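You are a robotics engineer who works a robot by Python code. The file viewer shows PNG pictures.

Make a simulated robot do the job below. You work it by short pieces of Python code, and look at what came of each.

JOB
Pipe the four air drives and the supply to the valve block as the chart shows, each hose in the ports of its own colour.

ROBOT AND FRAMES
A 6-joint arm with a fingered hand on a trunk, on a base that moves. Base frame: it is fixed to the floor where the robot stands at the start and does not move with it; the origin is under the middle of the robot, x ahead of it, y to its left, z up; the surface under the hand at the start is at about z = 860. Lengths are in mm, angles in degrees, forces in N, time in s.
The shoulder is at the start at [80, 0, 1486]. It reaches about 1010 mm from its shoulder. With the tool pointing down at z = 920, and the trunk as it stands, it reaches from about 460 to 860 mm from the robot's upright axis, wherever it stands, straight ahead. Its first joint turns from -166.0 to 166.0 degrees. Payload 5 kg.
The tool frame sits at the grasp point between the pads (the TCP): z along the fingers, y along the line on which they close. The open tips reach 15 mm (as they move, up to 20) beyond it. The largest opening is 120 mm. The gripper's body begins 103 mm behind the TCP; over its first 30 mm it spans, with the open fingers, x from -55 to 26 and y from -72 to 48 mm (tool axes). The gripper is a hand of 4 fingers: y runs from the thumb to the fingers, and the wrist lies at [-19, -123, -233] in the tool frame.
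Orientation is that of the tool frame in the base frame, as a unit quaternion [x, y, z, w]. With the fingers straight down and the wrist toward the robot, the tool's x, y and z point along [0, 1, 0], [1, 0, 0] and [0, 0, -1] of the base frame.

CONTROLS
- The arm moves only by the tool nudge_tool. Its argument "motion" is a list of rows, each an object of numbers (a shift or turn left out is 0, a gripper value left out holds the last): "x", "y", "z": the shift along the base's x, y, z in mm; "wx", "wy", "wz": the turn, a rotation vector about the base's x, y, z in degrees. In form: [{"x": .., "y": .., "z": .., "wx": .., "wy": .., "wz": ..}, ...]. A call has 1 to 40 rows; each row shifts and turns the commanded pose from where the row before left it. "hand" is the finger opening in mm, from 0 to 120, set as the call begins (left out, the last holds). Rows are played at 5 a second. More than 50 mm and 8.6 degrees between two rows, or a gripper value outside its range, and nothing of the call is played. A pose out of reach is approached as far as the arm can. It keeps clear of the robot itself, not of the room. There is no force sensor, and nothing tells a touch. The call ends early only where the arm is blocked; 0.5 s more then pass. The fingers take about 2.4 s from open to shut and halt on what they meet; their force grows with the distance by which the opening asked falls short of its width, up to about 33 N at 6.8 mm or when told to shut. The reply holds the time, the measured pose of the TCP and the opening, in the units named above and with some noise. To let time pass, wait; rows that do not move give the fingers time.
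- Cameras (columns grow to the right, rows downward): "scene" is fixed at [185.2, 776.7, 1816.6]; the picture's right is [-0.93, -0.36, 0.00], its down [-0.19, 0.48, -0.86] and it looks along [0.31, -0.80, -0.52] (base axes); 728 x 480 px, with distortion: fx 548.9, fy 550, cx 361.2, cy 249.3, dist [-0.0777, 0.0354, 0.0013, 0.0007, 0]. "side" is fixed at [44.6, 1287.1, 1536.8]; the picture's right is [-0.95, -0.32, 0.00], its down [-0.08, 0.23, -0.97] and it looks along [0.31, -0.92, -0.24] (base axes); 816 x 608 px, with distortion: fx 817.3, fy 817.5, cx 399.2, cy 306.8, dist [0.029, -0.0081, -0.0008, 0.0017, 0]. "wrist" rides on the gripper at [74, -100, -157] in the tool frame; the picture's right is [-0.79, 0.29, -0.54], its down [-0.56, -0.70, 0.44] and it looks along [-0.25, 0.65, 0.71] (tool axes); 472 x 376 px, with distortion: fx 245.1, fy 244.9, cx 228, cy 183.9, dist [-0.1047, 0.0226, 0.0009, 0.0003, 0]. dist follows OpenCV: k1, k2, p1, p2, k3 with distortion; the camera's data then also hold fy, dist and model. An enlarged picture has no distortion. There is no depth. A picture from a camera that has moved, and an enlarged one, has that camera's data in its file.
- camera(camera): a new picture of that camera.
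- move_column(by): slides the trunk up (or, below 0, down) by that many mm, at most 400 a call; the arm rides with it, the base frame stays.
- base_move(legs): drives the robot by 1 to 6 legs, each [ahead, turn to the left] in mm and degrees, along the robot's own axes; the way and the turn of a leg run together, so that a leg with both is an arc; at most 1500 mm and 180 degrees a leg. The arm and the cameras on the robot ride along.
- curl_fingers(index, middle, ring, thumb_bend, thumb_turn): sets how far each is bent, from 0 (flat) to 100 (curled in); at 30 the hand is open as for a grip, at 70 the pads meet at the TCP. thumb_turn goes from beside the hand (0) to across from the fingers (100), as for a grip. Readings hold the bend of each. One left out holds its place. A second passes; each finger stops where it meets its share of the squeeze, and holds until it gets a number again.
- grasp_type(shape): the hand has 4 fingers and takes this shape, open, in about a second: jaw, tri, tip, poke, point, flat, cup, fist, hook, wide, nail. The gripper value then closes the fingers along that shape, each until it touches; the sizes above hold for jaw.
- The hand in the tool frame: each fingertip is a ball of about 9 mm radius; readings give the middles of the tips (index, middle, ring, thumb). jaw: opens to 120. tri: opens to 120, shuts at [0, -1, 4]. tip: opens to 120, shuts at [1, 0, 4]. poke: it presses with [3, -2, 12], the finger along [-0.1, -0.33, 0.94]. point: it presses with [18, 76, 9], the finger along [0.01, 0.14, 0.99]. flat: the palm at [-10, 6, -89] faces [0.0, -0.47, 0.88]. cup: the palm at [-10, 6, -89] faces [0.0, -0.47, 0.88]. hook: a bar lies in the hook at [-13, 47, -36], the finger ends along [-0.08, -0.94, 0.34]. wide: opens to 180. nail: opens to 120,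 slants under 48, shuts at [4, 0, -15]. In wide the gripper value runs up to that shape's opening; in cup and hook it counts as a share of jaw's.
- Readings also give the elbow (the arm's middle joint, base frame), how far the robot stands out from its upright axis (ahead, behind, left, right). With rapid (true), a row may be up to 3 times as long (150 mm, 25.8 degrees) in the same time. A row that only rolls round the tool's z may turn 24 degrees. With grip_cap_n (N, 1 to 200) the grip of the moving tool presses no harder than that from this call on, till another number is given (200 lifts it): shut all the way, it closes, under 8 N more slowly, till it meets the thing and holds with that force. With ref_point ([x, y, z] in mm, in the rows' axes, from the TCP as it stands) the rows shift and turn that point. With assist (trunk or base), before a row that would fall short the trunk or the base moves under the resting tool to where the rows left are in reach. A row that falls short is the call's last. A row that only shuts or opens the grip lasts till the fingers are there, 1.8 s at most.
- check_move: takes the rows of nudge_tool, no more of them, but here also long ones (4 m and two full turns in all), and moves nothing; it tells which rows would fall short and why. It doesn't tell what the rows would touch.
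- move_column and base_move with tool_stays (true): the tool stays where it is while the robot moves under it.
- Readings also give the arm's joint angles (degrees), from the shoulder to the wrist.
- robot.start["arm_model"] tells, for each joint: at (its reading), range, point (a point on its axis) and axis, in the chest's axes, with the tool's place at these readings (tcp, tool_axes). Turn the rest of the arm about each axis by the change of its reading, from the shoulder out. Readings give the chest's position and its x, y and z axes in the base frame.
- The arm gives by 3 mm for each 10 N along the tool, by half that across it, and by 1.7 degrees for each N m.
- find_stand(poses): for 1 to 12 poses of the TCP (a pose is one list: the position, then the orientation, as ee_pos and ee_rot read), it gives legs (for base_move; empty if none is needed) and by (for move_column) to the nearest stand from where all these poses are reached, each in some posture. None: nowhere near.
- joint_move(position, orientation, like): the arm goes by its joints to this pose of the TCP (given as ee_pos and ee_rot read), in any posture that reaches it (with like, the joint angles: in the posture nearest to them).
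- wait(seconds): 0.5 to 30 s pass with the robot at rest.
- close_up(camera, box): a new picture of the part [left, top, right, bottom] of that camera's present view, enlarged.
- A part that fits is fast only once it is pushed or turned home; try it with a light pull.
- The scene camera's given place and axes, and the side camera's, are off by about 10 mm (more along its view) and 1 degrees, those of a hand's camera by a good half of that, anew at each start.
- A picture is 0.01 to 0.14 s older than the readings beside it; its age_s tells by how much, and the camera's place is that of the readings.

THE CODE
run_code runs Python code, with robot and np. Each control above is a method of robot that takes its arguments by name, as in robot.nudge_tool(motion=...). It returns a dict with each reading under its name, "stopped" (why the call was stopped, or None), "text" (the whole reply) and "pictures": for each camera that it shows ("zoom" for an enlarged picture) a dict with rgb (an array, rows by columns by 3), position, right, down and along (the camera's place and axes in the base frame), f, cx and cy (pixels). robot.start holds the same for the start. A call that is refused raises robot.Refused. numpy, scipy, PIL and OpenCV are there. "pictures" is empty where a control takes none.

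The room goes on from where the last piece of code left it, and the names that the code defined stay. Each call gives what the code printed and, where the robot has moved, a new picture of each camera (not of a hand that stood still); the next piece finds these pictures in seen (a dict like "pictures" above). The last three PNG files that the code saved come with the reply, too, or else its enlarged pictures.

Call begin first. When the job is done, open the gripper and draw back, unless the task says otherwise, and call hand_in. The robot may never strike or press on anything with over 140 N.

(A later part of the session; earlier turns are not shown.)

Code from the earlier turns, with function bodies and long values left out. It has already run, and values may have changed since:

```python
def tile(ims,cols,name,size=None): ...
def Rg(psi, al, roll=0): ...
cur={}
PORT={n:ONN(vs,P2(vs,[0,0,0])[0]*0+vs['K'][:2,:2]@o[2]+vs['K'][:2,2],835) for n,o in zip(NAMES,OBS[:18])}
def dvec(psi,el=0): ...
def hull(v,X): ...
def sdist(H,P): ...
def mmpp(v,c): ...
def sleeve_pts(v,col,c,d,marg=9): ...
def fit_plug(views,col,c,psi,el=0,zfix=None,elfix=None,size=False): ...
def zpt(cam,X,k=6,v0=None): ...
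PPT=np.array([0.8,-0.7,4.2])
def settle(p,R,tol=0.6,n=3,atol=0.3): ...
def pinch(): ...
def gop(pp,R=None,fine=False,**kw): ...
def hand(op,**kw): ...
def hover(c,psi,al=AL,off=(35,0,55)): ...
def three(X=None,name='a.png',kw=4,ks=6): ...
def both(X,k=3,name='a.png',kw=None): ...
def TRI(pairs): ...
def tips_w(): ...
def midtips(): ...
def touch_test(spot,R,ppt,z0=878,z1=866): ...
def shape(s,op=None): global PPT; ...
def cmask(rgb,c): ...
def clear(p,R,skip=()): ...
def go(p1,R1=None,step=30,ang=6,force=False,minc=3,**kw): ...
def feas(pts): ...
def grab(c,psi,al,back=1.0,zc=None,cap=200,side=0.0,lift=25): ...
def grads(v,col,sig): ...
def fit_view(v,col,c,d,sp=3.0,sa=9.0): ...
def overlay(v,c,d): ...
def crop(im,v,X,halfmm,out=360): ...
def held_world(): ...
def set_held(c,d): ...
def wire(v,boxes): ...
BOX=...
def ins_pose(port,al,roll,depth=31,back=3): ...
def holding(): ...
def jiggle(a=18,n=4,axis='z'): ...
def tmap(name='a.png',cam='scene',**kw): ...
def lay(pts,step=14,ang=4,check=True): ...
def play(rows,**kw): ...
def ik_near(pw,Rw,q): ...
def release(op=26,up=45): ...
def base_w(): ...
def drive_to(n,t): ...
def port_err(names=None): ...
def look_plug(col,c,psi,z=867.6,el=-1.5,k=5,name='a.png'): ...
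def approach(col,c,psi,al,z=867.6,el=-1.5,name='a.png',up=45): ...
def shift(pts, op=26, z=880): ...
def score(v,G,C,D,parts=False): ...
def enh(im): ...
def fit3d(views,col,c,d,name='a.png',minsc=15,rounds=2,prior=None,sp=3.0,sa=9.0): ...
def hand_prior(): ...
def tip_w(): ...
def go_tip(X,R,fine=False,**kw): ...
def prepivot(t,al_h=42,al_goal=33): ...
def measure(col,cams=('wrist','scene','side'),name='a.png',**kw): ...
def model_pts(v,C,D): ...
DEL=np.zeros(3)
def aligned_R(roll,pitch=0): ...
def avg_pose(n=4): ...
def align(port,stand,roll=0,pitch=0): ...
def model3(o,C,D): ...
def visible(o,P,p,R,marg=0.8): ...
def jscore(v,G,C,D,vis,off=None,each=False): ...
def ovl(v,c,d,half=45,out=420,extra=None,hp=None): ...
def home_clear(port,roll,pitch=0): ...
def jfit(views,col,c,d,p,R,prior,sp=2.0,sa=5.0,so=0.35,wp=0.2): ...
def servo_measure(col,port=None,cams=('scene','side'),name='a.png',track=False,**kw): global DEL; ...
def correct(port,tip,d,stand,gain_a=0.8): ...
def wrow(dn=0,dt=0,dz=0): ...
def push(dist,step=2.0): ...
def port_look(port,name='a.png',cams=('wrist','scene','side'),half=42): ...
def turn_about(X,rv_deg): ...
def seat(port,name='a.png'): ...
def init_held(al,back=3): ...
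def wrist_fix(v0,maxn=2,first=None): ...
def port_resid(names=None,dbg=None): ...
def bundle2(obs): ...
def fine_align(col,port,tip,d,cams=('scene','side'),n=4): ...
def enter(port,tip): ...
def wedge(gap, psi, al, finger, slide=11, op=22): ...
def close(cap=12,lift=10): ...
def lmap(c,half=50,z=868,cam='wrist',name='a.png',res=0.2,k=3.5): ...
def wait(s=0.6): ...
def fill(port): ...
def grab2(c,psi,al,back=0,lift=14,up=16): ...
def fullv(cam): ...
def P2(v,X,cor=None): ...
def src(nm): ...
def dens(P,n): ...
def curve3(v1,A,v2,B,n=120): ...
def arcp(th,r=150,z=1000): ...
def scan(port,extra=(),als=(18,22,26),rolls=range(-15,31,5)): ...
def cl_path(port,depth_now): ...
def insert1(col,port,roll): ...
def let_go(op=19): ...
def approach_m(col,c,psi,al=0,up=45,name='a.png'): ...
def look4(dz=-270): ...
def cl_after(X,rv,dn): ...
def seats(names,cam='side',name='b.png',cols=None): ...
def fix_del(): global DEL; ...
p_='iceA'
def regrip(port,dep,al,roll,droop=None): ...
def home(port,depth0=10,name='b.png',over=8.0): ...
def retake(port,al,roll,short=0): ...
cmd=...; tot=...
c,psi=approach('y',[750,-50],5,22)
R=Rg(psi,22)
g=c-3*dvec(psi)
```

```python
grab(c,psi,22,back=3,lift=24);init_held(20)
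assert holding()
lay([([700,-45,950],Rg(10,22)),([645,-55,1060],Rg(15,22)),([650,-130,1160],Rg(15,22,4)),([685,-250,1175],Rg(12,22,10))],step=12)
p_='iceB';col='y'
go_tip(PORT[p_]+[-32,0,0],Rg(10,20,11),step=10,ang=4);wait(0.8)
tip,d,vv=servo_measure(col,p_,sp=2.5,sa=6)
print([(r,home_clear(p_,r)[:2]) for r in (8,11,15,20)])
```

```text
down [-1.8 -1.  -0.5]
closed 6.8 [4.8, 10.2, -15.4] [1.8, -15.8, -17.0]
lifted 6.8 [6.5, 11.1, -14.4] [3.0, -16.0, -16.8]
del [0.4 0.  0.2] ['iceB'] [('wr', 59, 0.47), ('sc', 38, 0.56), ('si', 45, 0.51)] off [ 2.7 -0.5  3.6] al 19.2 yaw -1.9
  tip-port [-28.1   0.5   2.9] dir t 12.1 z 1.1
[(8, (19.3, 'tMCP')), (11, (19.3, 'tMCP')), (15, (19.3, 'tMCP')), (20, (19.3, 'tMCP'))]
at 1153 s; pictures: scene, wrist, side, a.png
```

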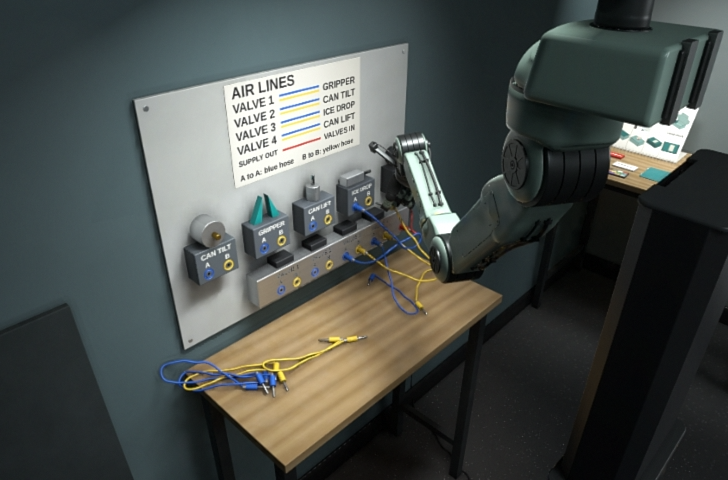

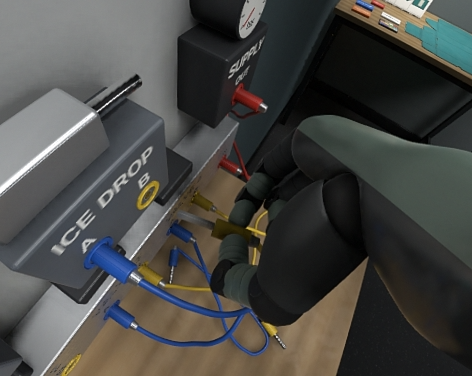

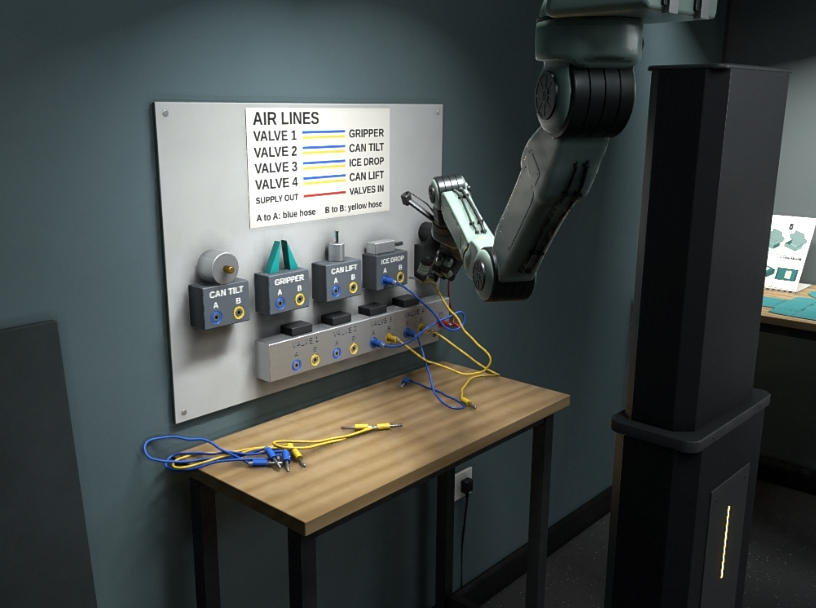

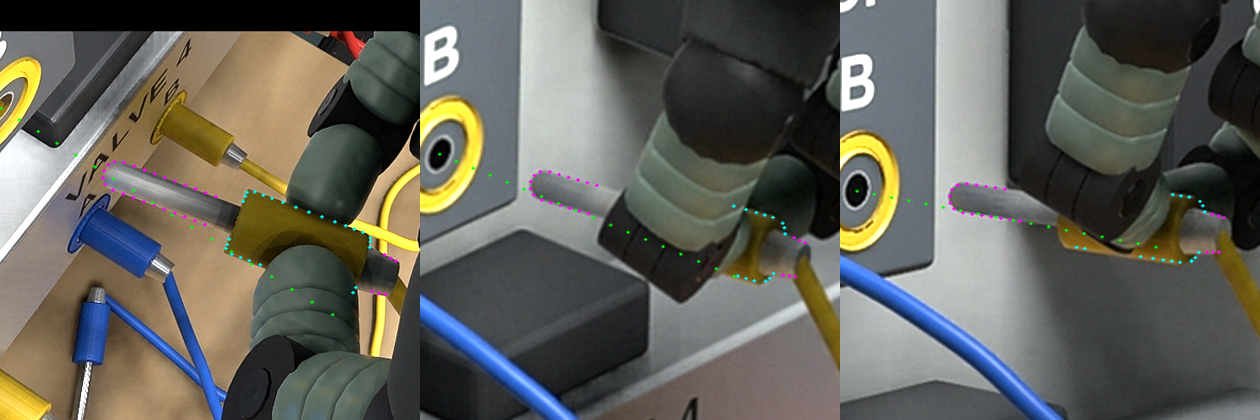

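```python
def home(port,depth0=10,name='b.png',over=10.0):
    tot=0;cmd=0;rem=30-depth0
    for s in [rem*0.6,rem*0.4,over*0.4,over*0.3,over*0.3]:
        tot+=push(s)[0];cmd+=s
        if cmd-tot>12: print('large lag, stop');break
    for i in range(2):
        if tot<rem+1.5 and cmd-tot<10.5: tot+=push(2.5)[0];cmd+=2.5
    print('travel %.1f lag %.1f'%(tot,cmd-tot))
    ims=port_look(port,None,('wrist','side'),32)
    lag=cmd-tot;push(-(lag+3.5));push(2.0)
    ims+=port_look(port,None,('wrist','side'),32);tile(ims,4,name,360)
    return tot
ok=insert1(col,p_,15)
if ok: tot=home(p_,10,'c.png')
```

```text
del [0.4 0.  0.2] [] [('wr', 58, 0.55), ('sc', 27, 0.42), ('si', 37, 0.37)] off [ 3.4 -1.4  3.7] al 19.9 yaw -2.1
  tip-port [-13.2  -0.5  -1.3] dir t -0.1 z -0.8
del [0.4 0.  0.2] [] [('wr', 59, 0.61), ('sc', 28, 0.37), ('si', 39, 0.3)] off [ 2.9 -1.2  3.7] al 20.6 yaw -3.7
  tip-port [-8.8  1.9 -0.7] dir t 2.0 z -0.6
del [0.4 0.  0.2] [] [('wr', 58, 0.53), ('sc', 27, 0.33), ('si', 36, 0.35)] off [ 2.6 -1.4  3.7] al 20.8 yaw -3.9
  tip-port [-5.2  0.6  1.4] dir t 0.7 z 0.1
del [0.4 0.  0.2] [] [('wr', 58, 0.54), ('sc', 27, 0.31), ('si', 38, 0.33)] off [ 3.5 -1.7  4.2] al 20.7 yaw -3.9
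  tip-port [-5.2  0.2 -0.4] dir t 0.8 z 0.1
True 6.9
[(10, (38.8, 'tMCP', 'plugiceA')), (20, (30.5, 'tMCP', 'ice')), (30, (20.5, 'tMCP', 'ice')), (33, (17.5, 'tMCP', 'ice'))]
home clearance (19.5, 'tMCP', 'ice')
push 15.227189687159125 moved [15.5  0.3 -0.3] rot [-0.1 -0.1 -0. ] 6.9 [4.8, 11.4, -14.9] [2.6, -15.7, -16.7]
entered True
push 12.0 moved [ 8.7 -0.7  0.3] rot [0. 0. 0.] 6.3 [5.0, 10.9, -14.7] [1.8, -15.2, -16.9]
push 8.0 moved [9.2 0.4 0.5] rot [0. 0. 0.] 6.0 [5.0, 10.9, -14.4] [1.8, -15.2, -16.9]
push 4.0 moved [2.4 0.2 0.1] rot [-0.  -0.   0.1] 6.1 [5.0, 10.9, -14.4] [1.8, -15.2, -16.9]
push 3.0 moved [ 2.7 -0.6 -0.2] rot [ 0.  -0.1 -0.1] 6.0 [5.0, 10.9, -14.4] [1.8, -15.2, -16.9]
push 3.0 moved [ 0.6 -0.2  0. ] rot [ 0.   0.1 -0.1] 5.9 [5.1, 11.3, -15.3] [1.5, -14.5, -17.6]
travel 23.6 lag 6.4
push -9.855440791208935 moved [-3.6  0.3 -0.5] rot [-0.1  0.1  0.3] 6.9 [6.8, 11.1, -14.9] [3.0, -16.3, -17.3]
push 2.0 moved [1.4 0.3 0.7] rot [ 0.  -0.1 -0. ] 5.7 [6.6, 10.7, -15.1] [2.9, -15.9, -17.2]
at 1175 s; pictures: scene, wrist, side, a.png, b.png, c.png
```

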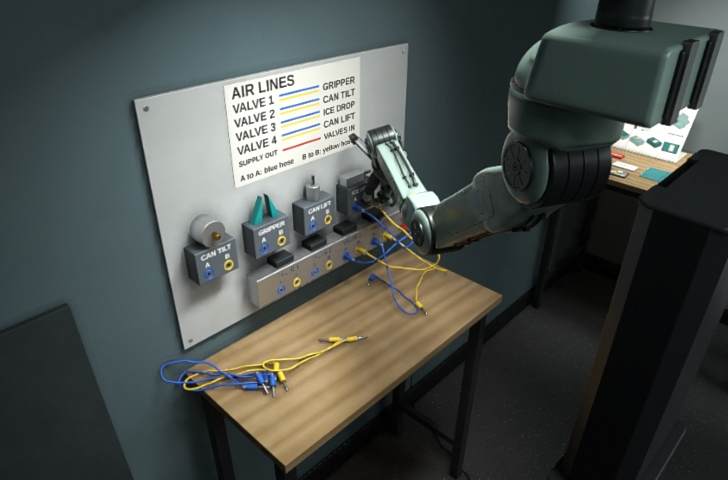

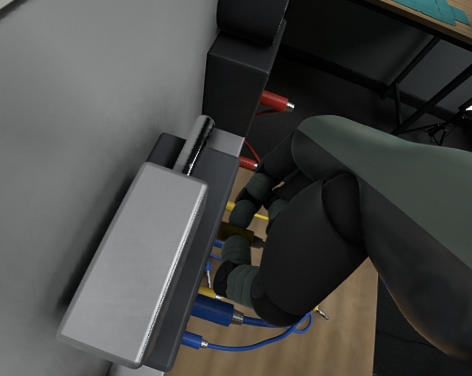

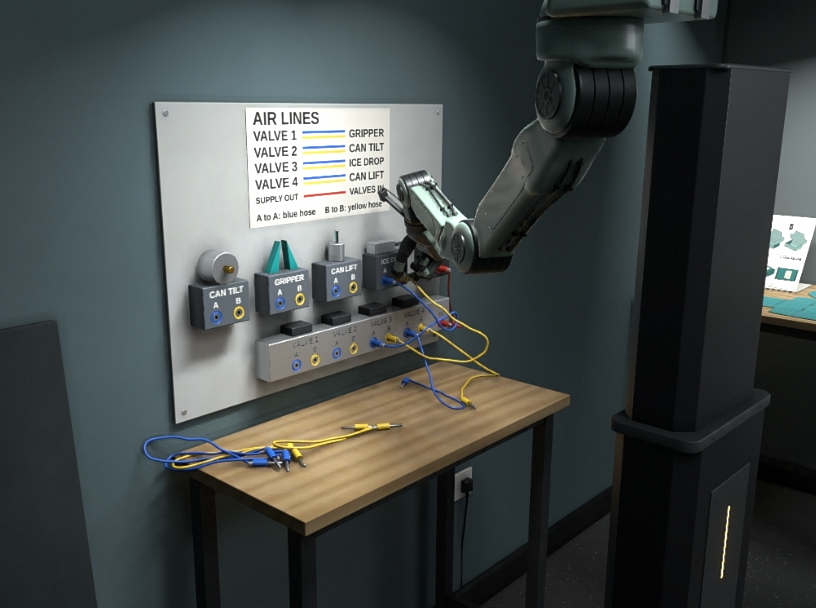

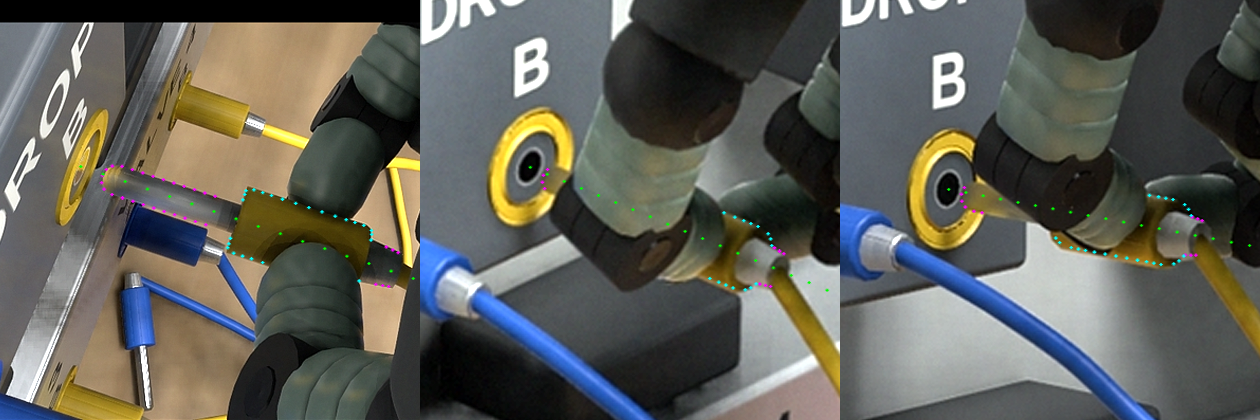

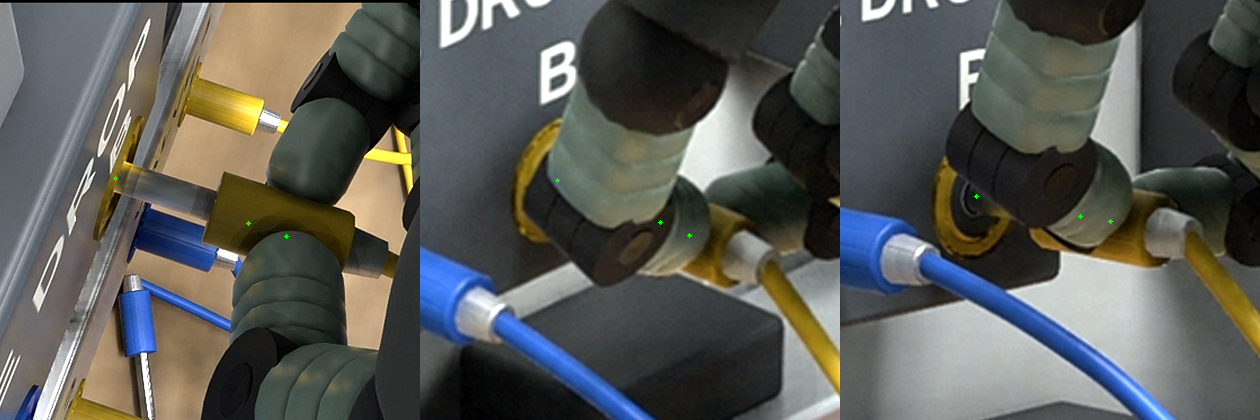

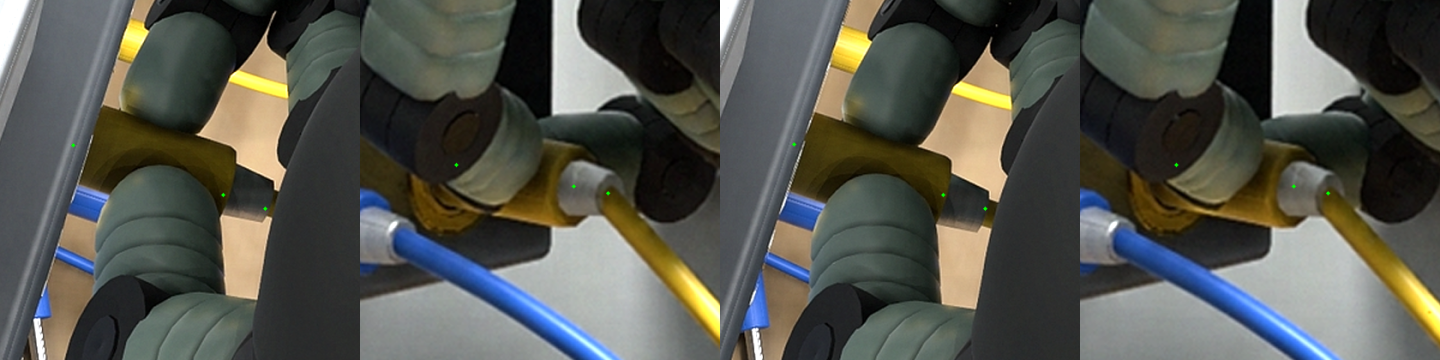

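```python
let_go();fill(p_)
lay([(pinch()+[-40,0,35],Rg(20,26)),([640,-200,1240],Rg(50,25))],step=15);wait(0.8)
ims=port_look('iceA',None,half=32)+port_look('iceB',None,half=32);tile(ims,3,'b.png',360)
a=both([700,-280,980],3.2)
```

```text
opening 19.7 [3.9, 18.8, -14.0] [3.0, -20.1, -17.0]
at 1184 s; pictures: scene, wrist, side, b.png, a.png
```

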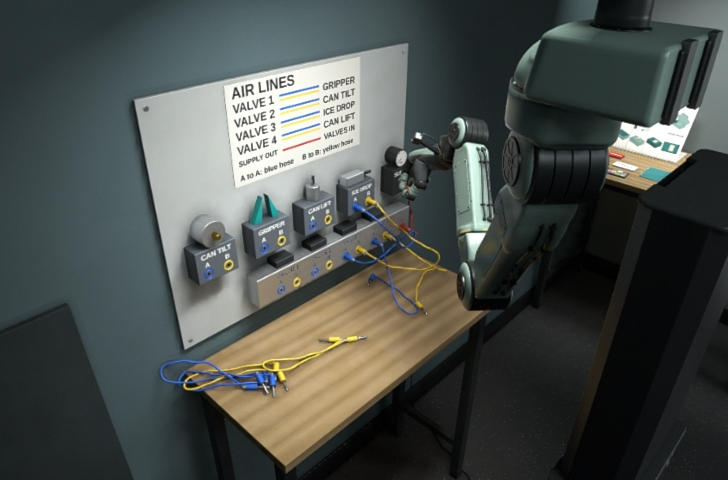

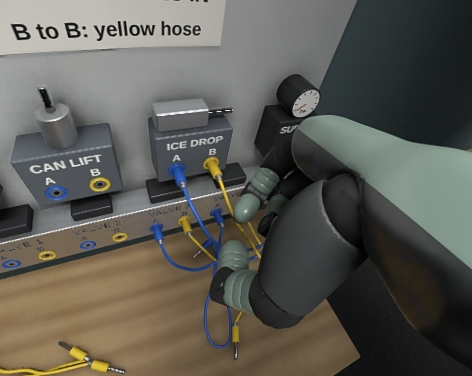

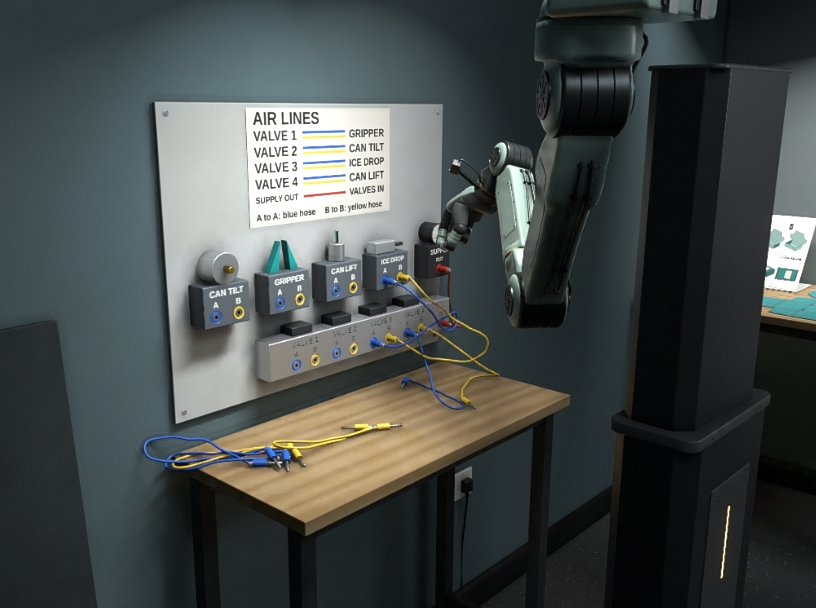

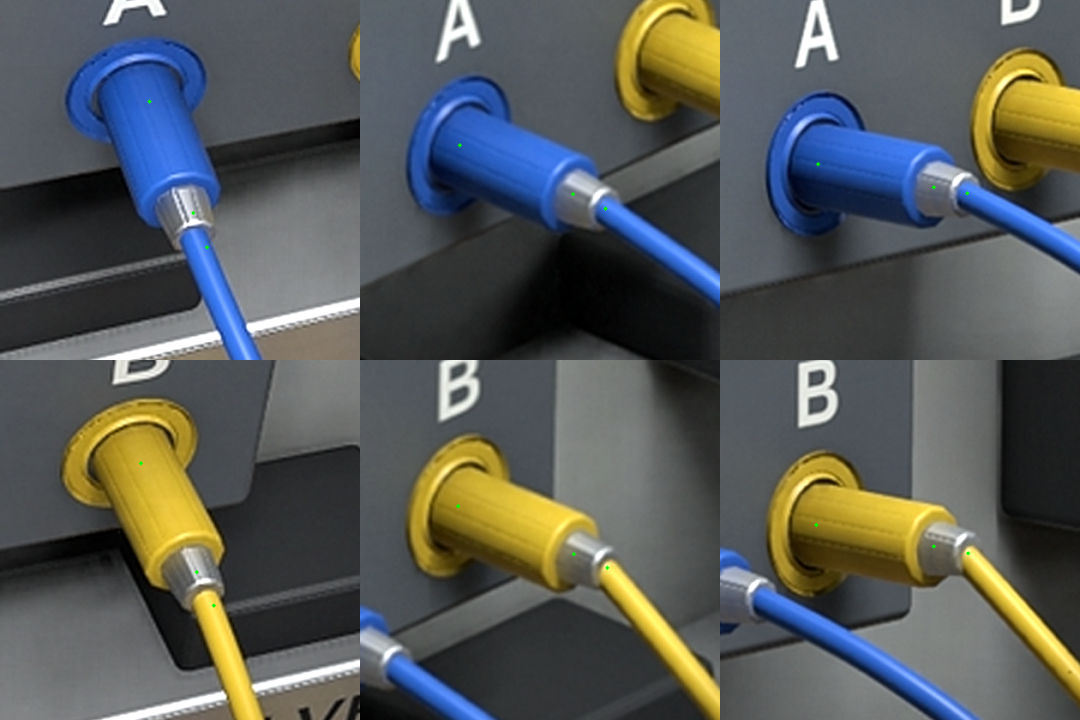

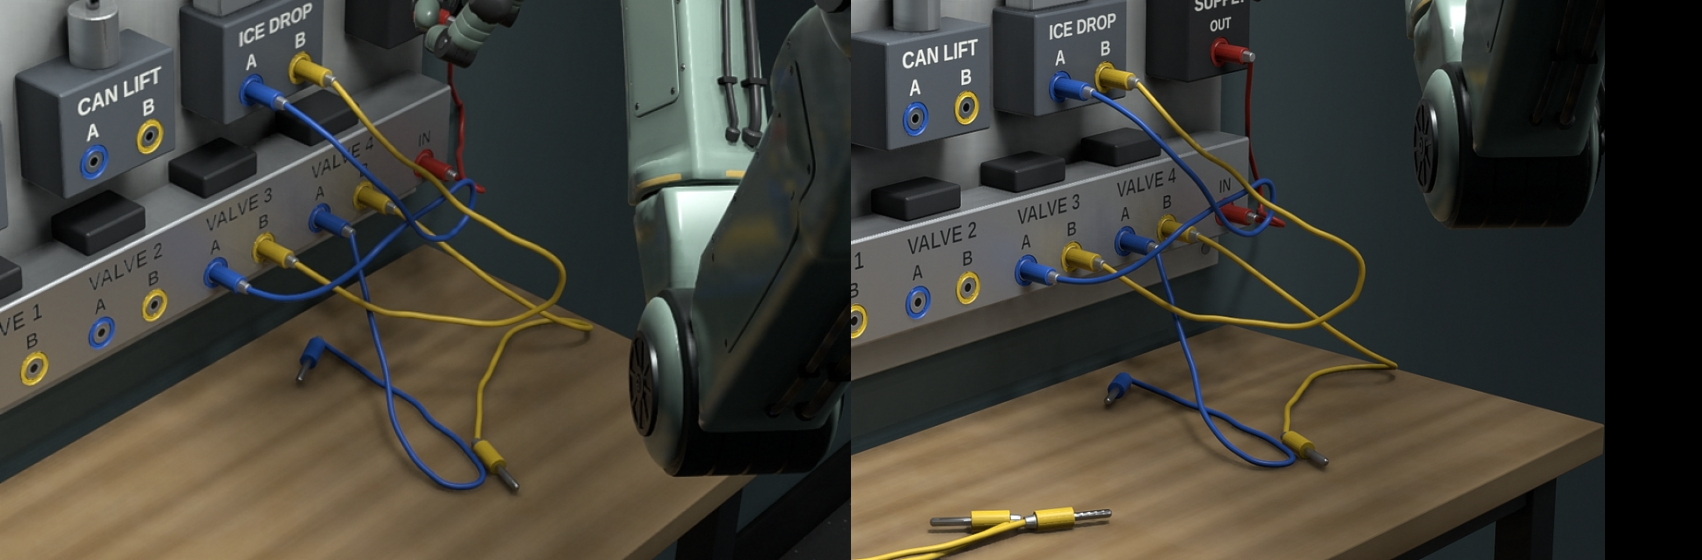

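```python
lay([([630,-60,1130],Rg(48,18)),([640,-10,980],Rg(45,10))],step=25,ang=6)
shape('tip',18)
c,psi=approach('y',[677,23],45,8)
```

```text
opening 18.6 [2.4, 16.8, 4.9] [-0.3, -19.4, 4.5]
plug [676.7  22.1 867.6  46.5  -1.5] err 0.23
at 1193 s; pictures: scene, wrist, side, a.png
```

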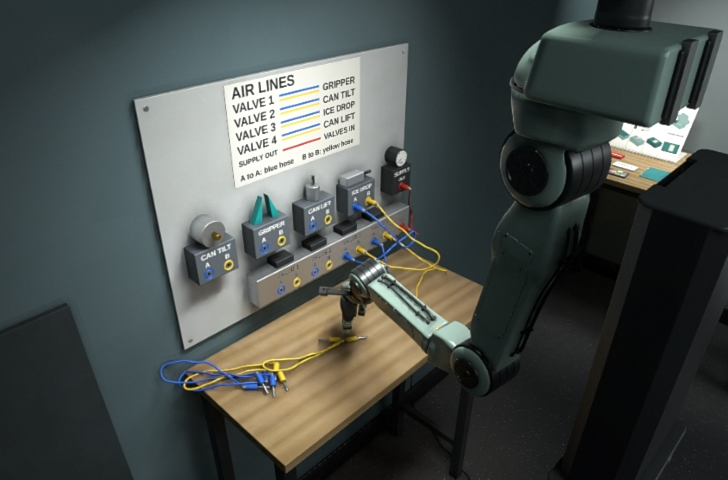

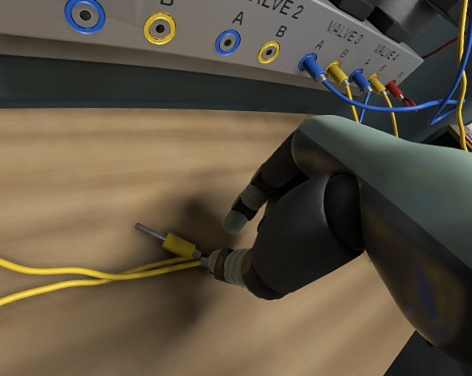

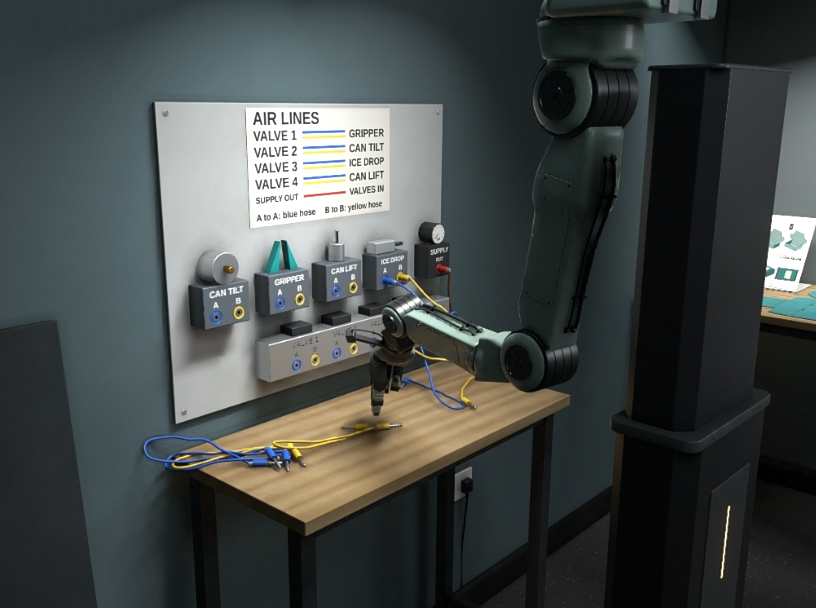

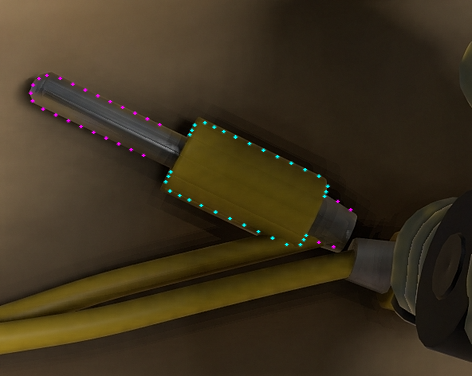

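```python
grab(c,psi,8,back=-4,cap=12,lift=8,zc=872.5)
if holding():
    shift([(700,12,25),(725,0,-5),(738,-12,-20)],op=24)
    shape('nail',26)
    gop([690,-20,960],Rg(10,15));wait(0.5)
im=lmap([720,0],half=80,res=0.25,k=2)
```

```text
down [0.3 2.3 1.6]
closed 5.8 [3.0, 8.9, 5.7] [0.4, -18.4, 3.5]
lifted 5.6 [3.5, 6.5, 3.8] [-0.3, -10.1, 1.8]
Traceback (most recent call last):
  File "code165", line 3, in <module>
    shift([(700,12,25),(725,0,-5),(738,-12,-20)],op=24)
    ~~~~~^^^^^^^^^^^^^^^^^^^^^^^^^^^^^^^^^^^^^^^^^^^^^^
  File "code49", line 15, in shift
    lay([([n,t,z],Rg(ps,al)) for n,t,ps in pts],step=10,ang=4);print('carry',cur['opening'])
    ~~~^^^^^^^^^^^^^^^^^^^^^^^^^^^^^^^^^^^^^^^^^^^^^^^^^^^^^^^
  File "code39", line 7, in lay
    if mm<0.2 or jm>25 or cl[0]<min(3,clear(p0,R0)[0]-1): raise Exception('lay infeasible %s %s %s'%(mm,jm,cl))
                                                          ^^^^^^^^^^^^^^^^^^^^^^^^^^^^^^^^^^^^^^^^^^^^^^^^^^^^^
Exception: lay infeasible 25.156152162469112 7.094353308600823 (-7.0, 'cam-111', 'valve')
at 1203 s; pictures: scene, wrist, side
```

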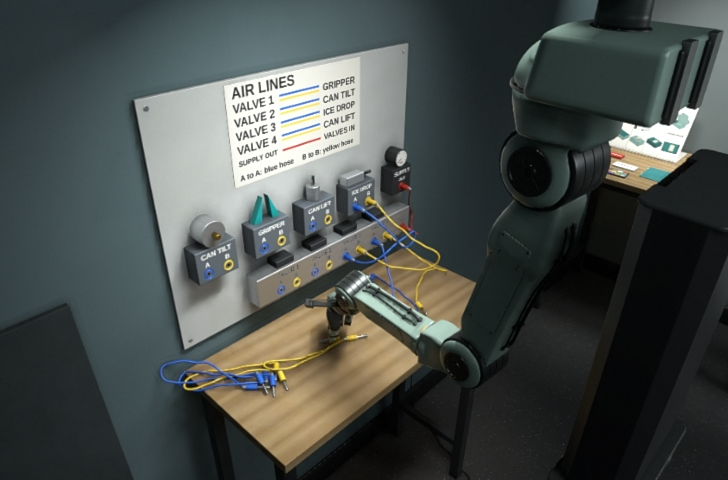

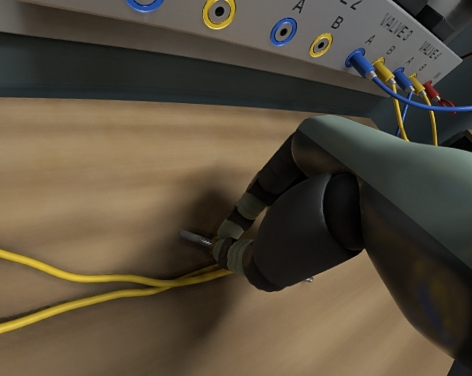

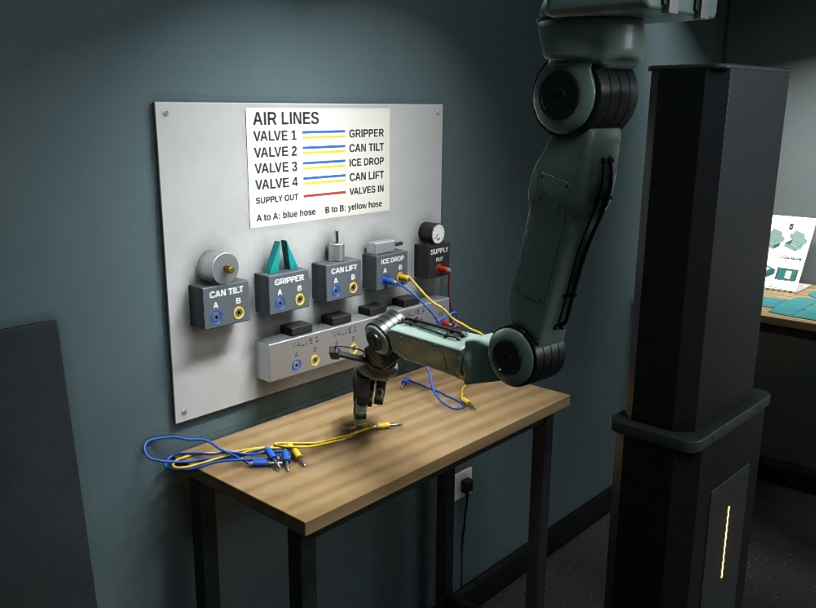

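```python
wait(0.5);print(cur['opening'],cur['fingertips'],pinch())
vv=three()
```

```text
5.6 [[3.5, 6.5, 3.8], [-12.2, -3.9, -61.4], [-33.3, -7.3, -70.8], [-0.3, -10.1, 1.8]] [679.738  26.506 879.76 ]
at 1203 s; pictures: scene, wrist, side, a.png
```

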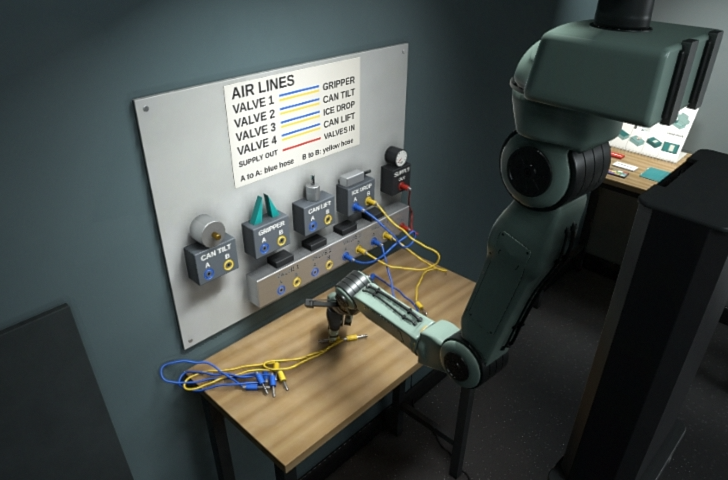

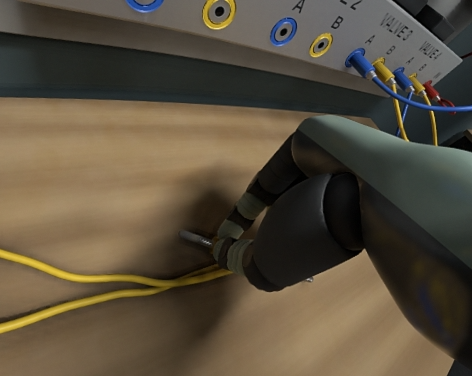

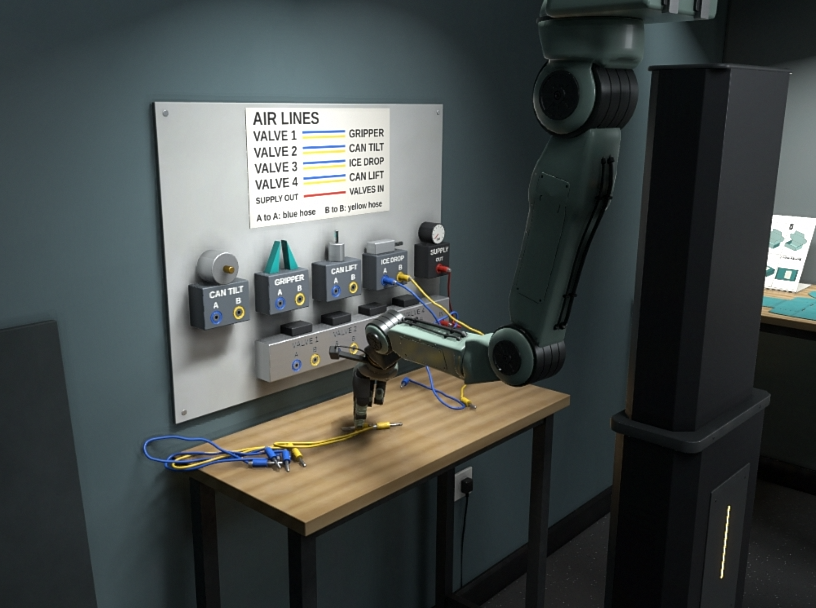

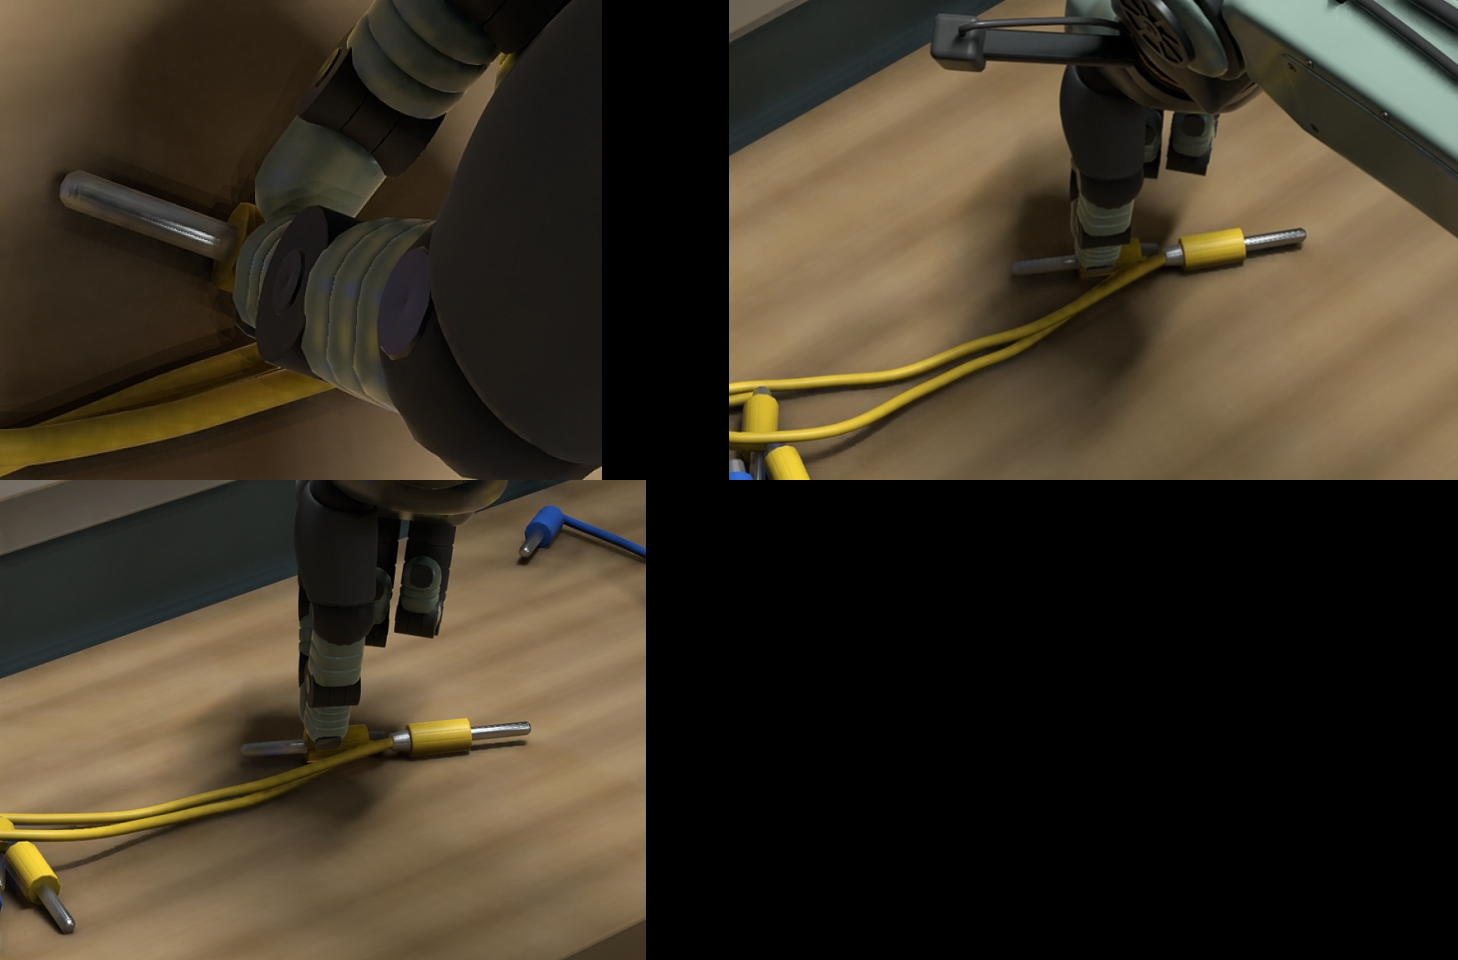

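```python
hand(20,grip_cap_n=200);play([dict(z=14)]*4+[{}])
shape('nail',24)
c,psi=approach_m('y',[642,-11],238,0)
W_=[([650,10,930],Rg(75,0)),([665,40,1010],Rg(110,-15)),([670,60,1100],Rg(135,-40)),([670,60,1220],Rg(140,-70)),([660,40,1340],Rg(145,-88)),([660,20,1445],Rg(150,-95))]
W1=[([700,-80,1445],Rg(160,-95))]
W2=[([700,-80,1418],Rg(160,-95)),([665,-80,1395],Rg(165,-92)),([620,-70,1340],Rg(165,-85)),([570,-30,1230],Rg(150,-60)),([550,50,1110],Rg(120,-30)),([545,130,1000],Rg(70,-5)),([530,185,920],Rg(10,0)),([520,200,885],Rg(-30,0)),([520,200,872],Rg(-30,0))]
feas(W_+W1+W2)
```

```text
opening 20.3 [1.3, 19.4, 5.3] [-0.2, -20.5, 3.8]
opening 25.0 [3.9, 21.2, -15.5] [3.0, -22.3, -17.4]
plug [645.4 -13.  867.6 237.9  -1.5] err 0.22
[650  10 930] margin 20 jump 6 [ 12.   3.   0.  94.  -1. -60.   1.] (76.8, 'rPIP', 'table')
[ 665   40 1010] margin 21 jump 6 [ 10.   6.   0. 104.   9. -71. -37.] (88.8, 'iPIP', 'valve')
[ 670   60 1100] margin 20 jump 5 [  7.   2.   0. 118.  11. -69. -67.] (90.1, 'rMCP', 'grip')
[ 670   60 1220] margin 15 jump 3 [  3.  -3.   0. 131.   4. -53. -81.] (101.5, 'rPIP', 'grip')
[ 660   40 1340] margin 7 jump 4 [  9.  -1.   0. 140.  16. -51. -99.] (136.7, 'iPIP', 'grip')
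[ 660   20 1445] margin 2 jump 3 [  17.   11.    0.  145.   29.  -64. -105.] (178.6, 'iPIP', 'griptop')
[ 700  -80 1445] margin 6 jump 9 [  35.   21.    0.  127.   60.  -68. -121.] (160.6, 'iPIP', 'panel')
[ 700  -80 1418] margin 22 jump 4 [  35.   18.    0.  125.   62.  -66. -125.] (160.6, 'iPIP', 'panel')
[ 665  -80 1395] margin 21 jump 4 [  40.   16.    0.  126.   70.  -73. -127.] (181.0, 'iPIP', 'panel')
[ 620  -70 1340] margin 17 jump 2 [  44.    8.    0.  130.   70.  -78. -125.] (209.7, 'iPIP', 'lifttop')
[ 570  -30 1230] margin 7 jump 5 [  35.   -4.    0.  140.   43.  -82. -102.] (227.2, 'rPIP', 'lifttop')
[ 550   50 1110] margin 6 jump 7 [  9.  -9.   0. 135.   5. -80. -50.] (210.2, 'rPIP', 'grip')
[ 545  130 1000] margin 7 jump 8 [-12. -10.   0. 120. -22. -79.  27.] (161.6, 'rPIP', 'table')
[530 185 920] margin 8 jump 8 [ -29.    3.    0.   93.  -36. -105.  101.] (78.2, 'rPIP', 'table')
[520 200 885] margin -1 jump 6 [ -27.   14.    0.   72.  -22. -116.  141.] (43.2, 'rPIP', 'table')
[520 200 872] margin 1 jump 3 [ -27.   15.    0.   69.  -22. -114.  142.] (30.2, 'rPIP', 'table')
at 1212 s; pictures: scene, wrist, side, a.png
```

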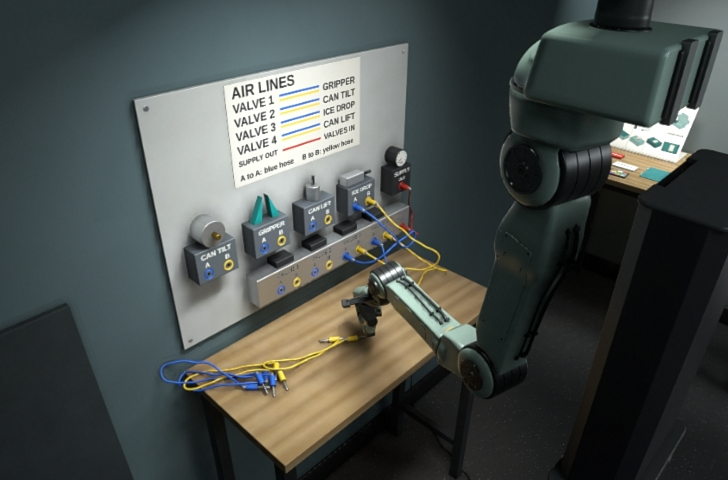

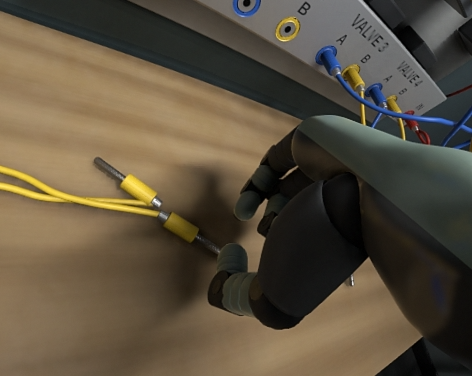

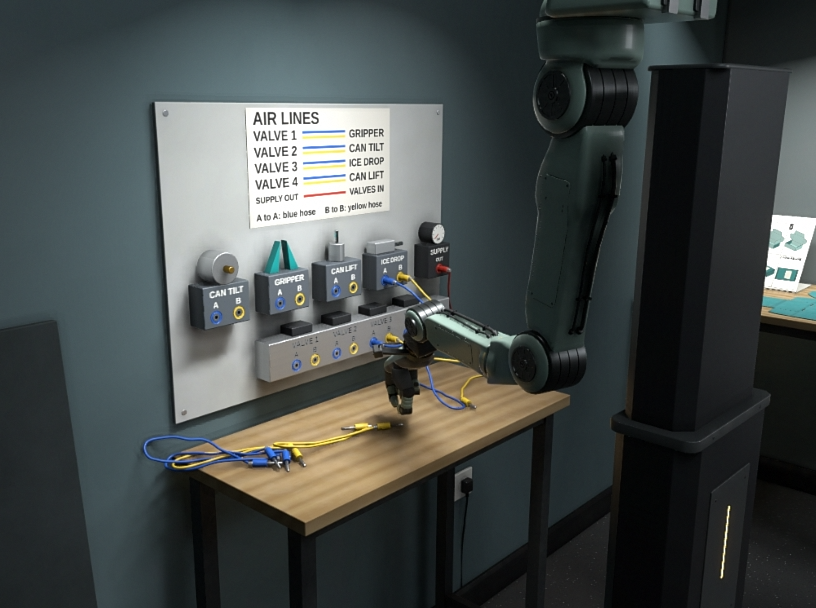

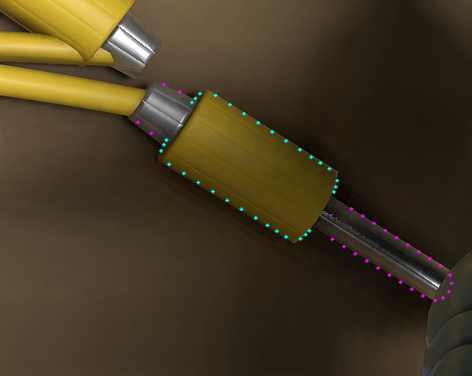

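```python
grab2(c,psi-180,0,back=0,lift=16,up=22)
assert holding()
lay(W_[:4],step=12,ang=4);wait(0.4)
a=both([680,100,950],2.6,name='b.png')
lay(W_[4:],step=12,ang=4);lay(W1,step=7,ang=3);wait(3);print(cur['opening'])
a=both([690,0,1000],2.4)
```

```text
down [ 0.4 -1.   0.5]
closed 8.5 [5.4, 12.3, -16.2] [2.4, -14.2, -17.7]
lifted 8.5
8.2
at 1242 s; pictures: scene, wrist, side, b.png, a.png
```

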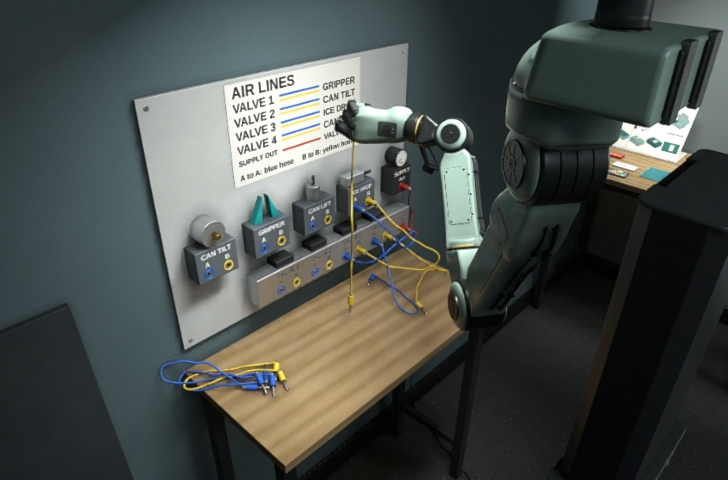

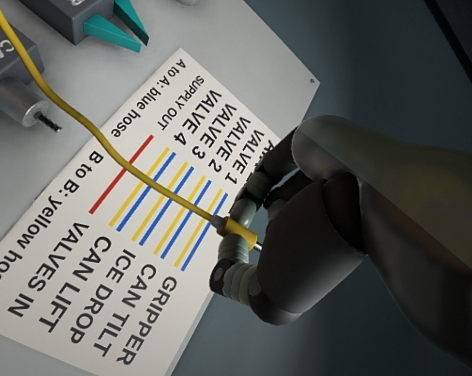

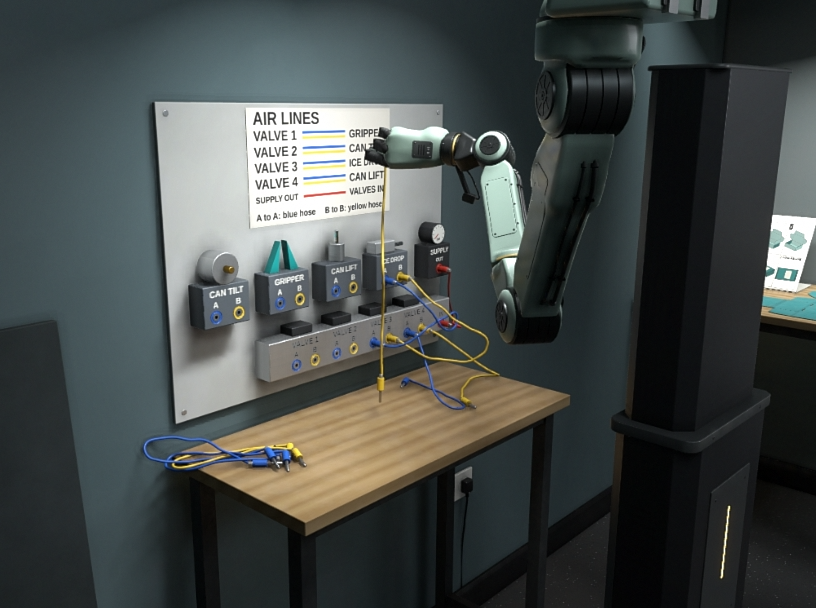

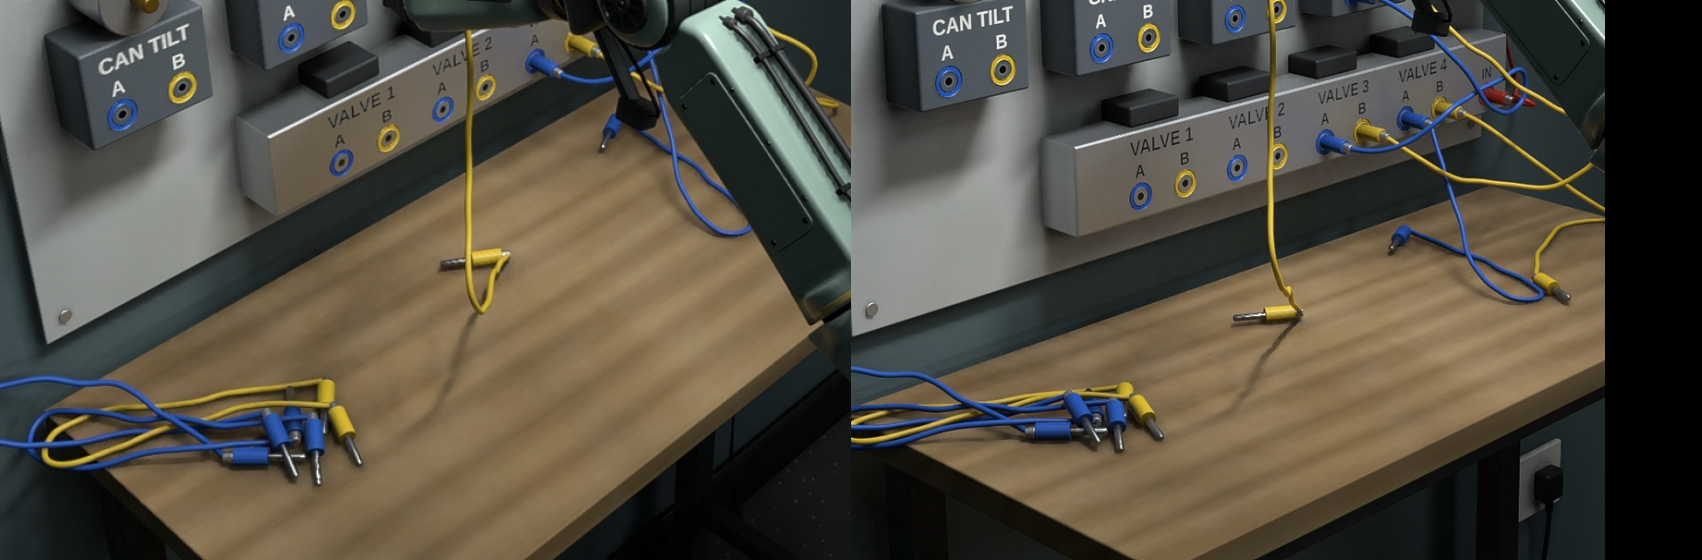

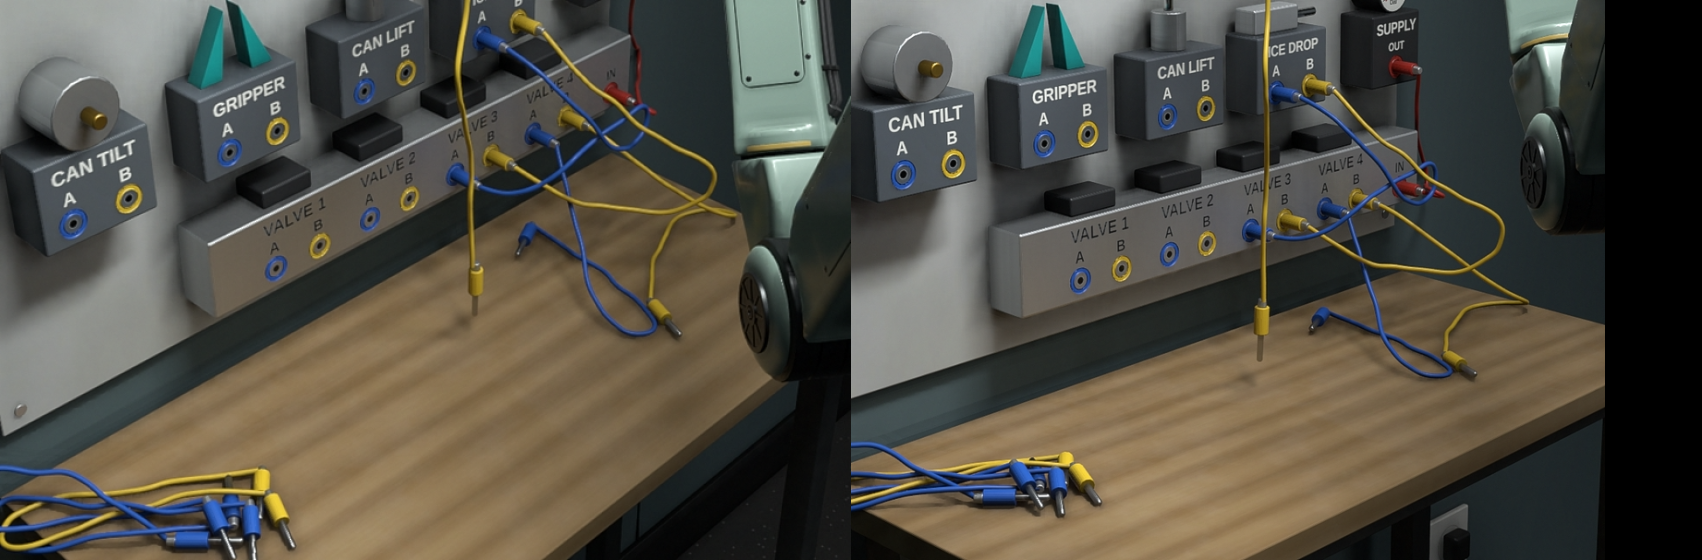

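```python
W2[-2]=([522,198,885],Rg(-22,0));W2[-1]=([522,198,872],Rg(-22,0))
lay(W2[:5],step=9,ang=3);wait(0.4)
a=both([600,0,900],3,name='b.png')
lay(W2[5:-1],step=10,ang=4);wait(0.4);print(cur['opening'])
tmap(c=(650,60),half=(370,240),res=0.55)
```

```text
8.8
at 1264 s; pictures: scene, wrist, side, b.png, a.png
```

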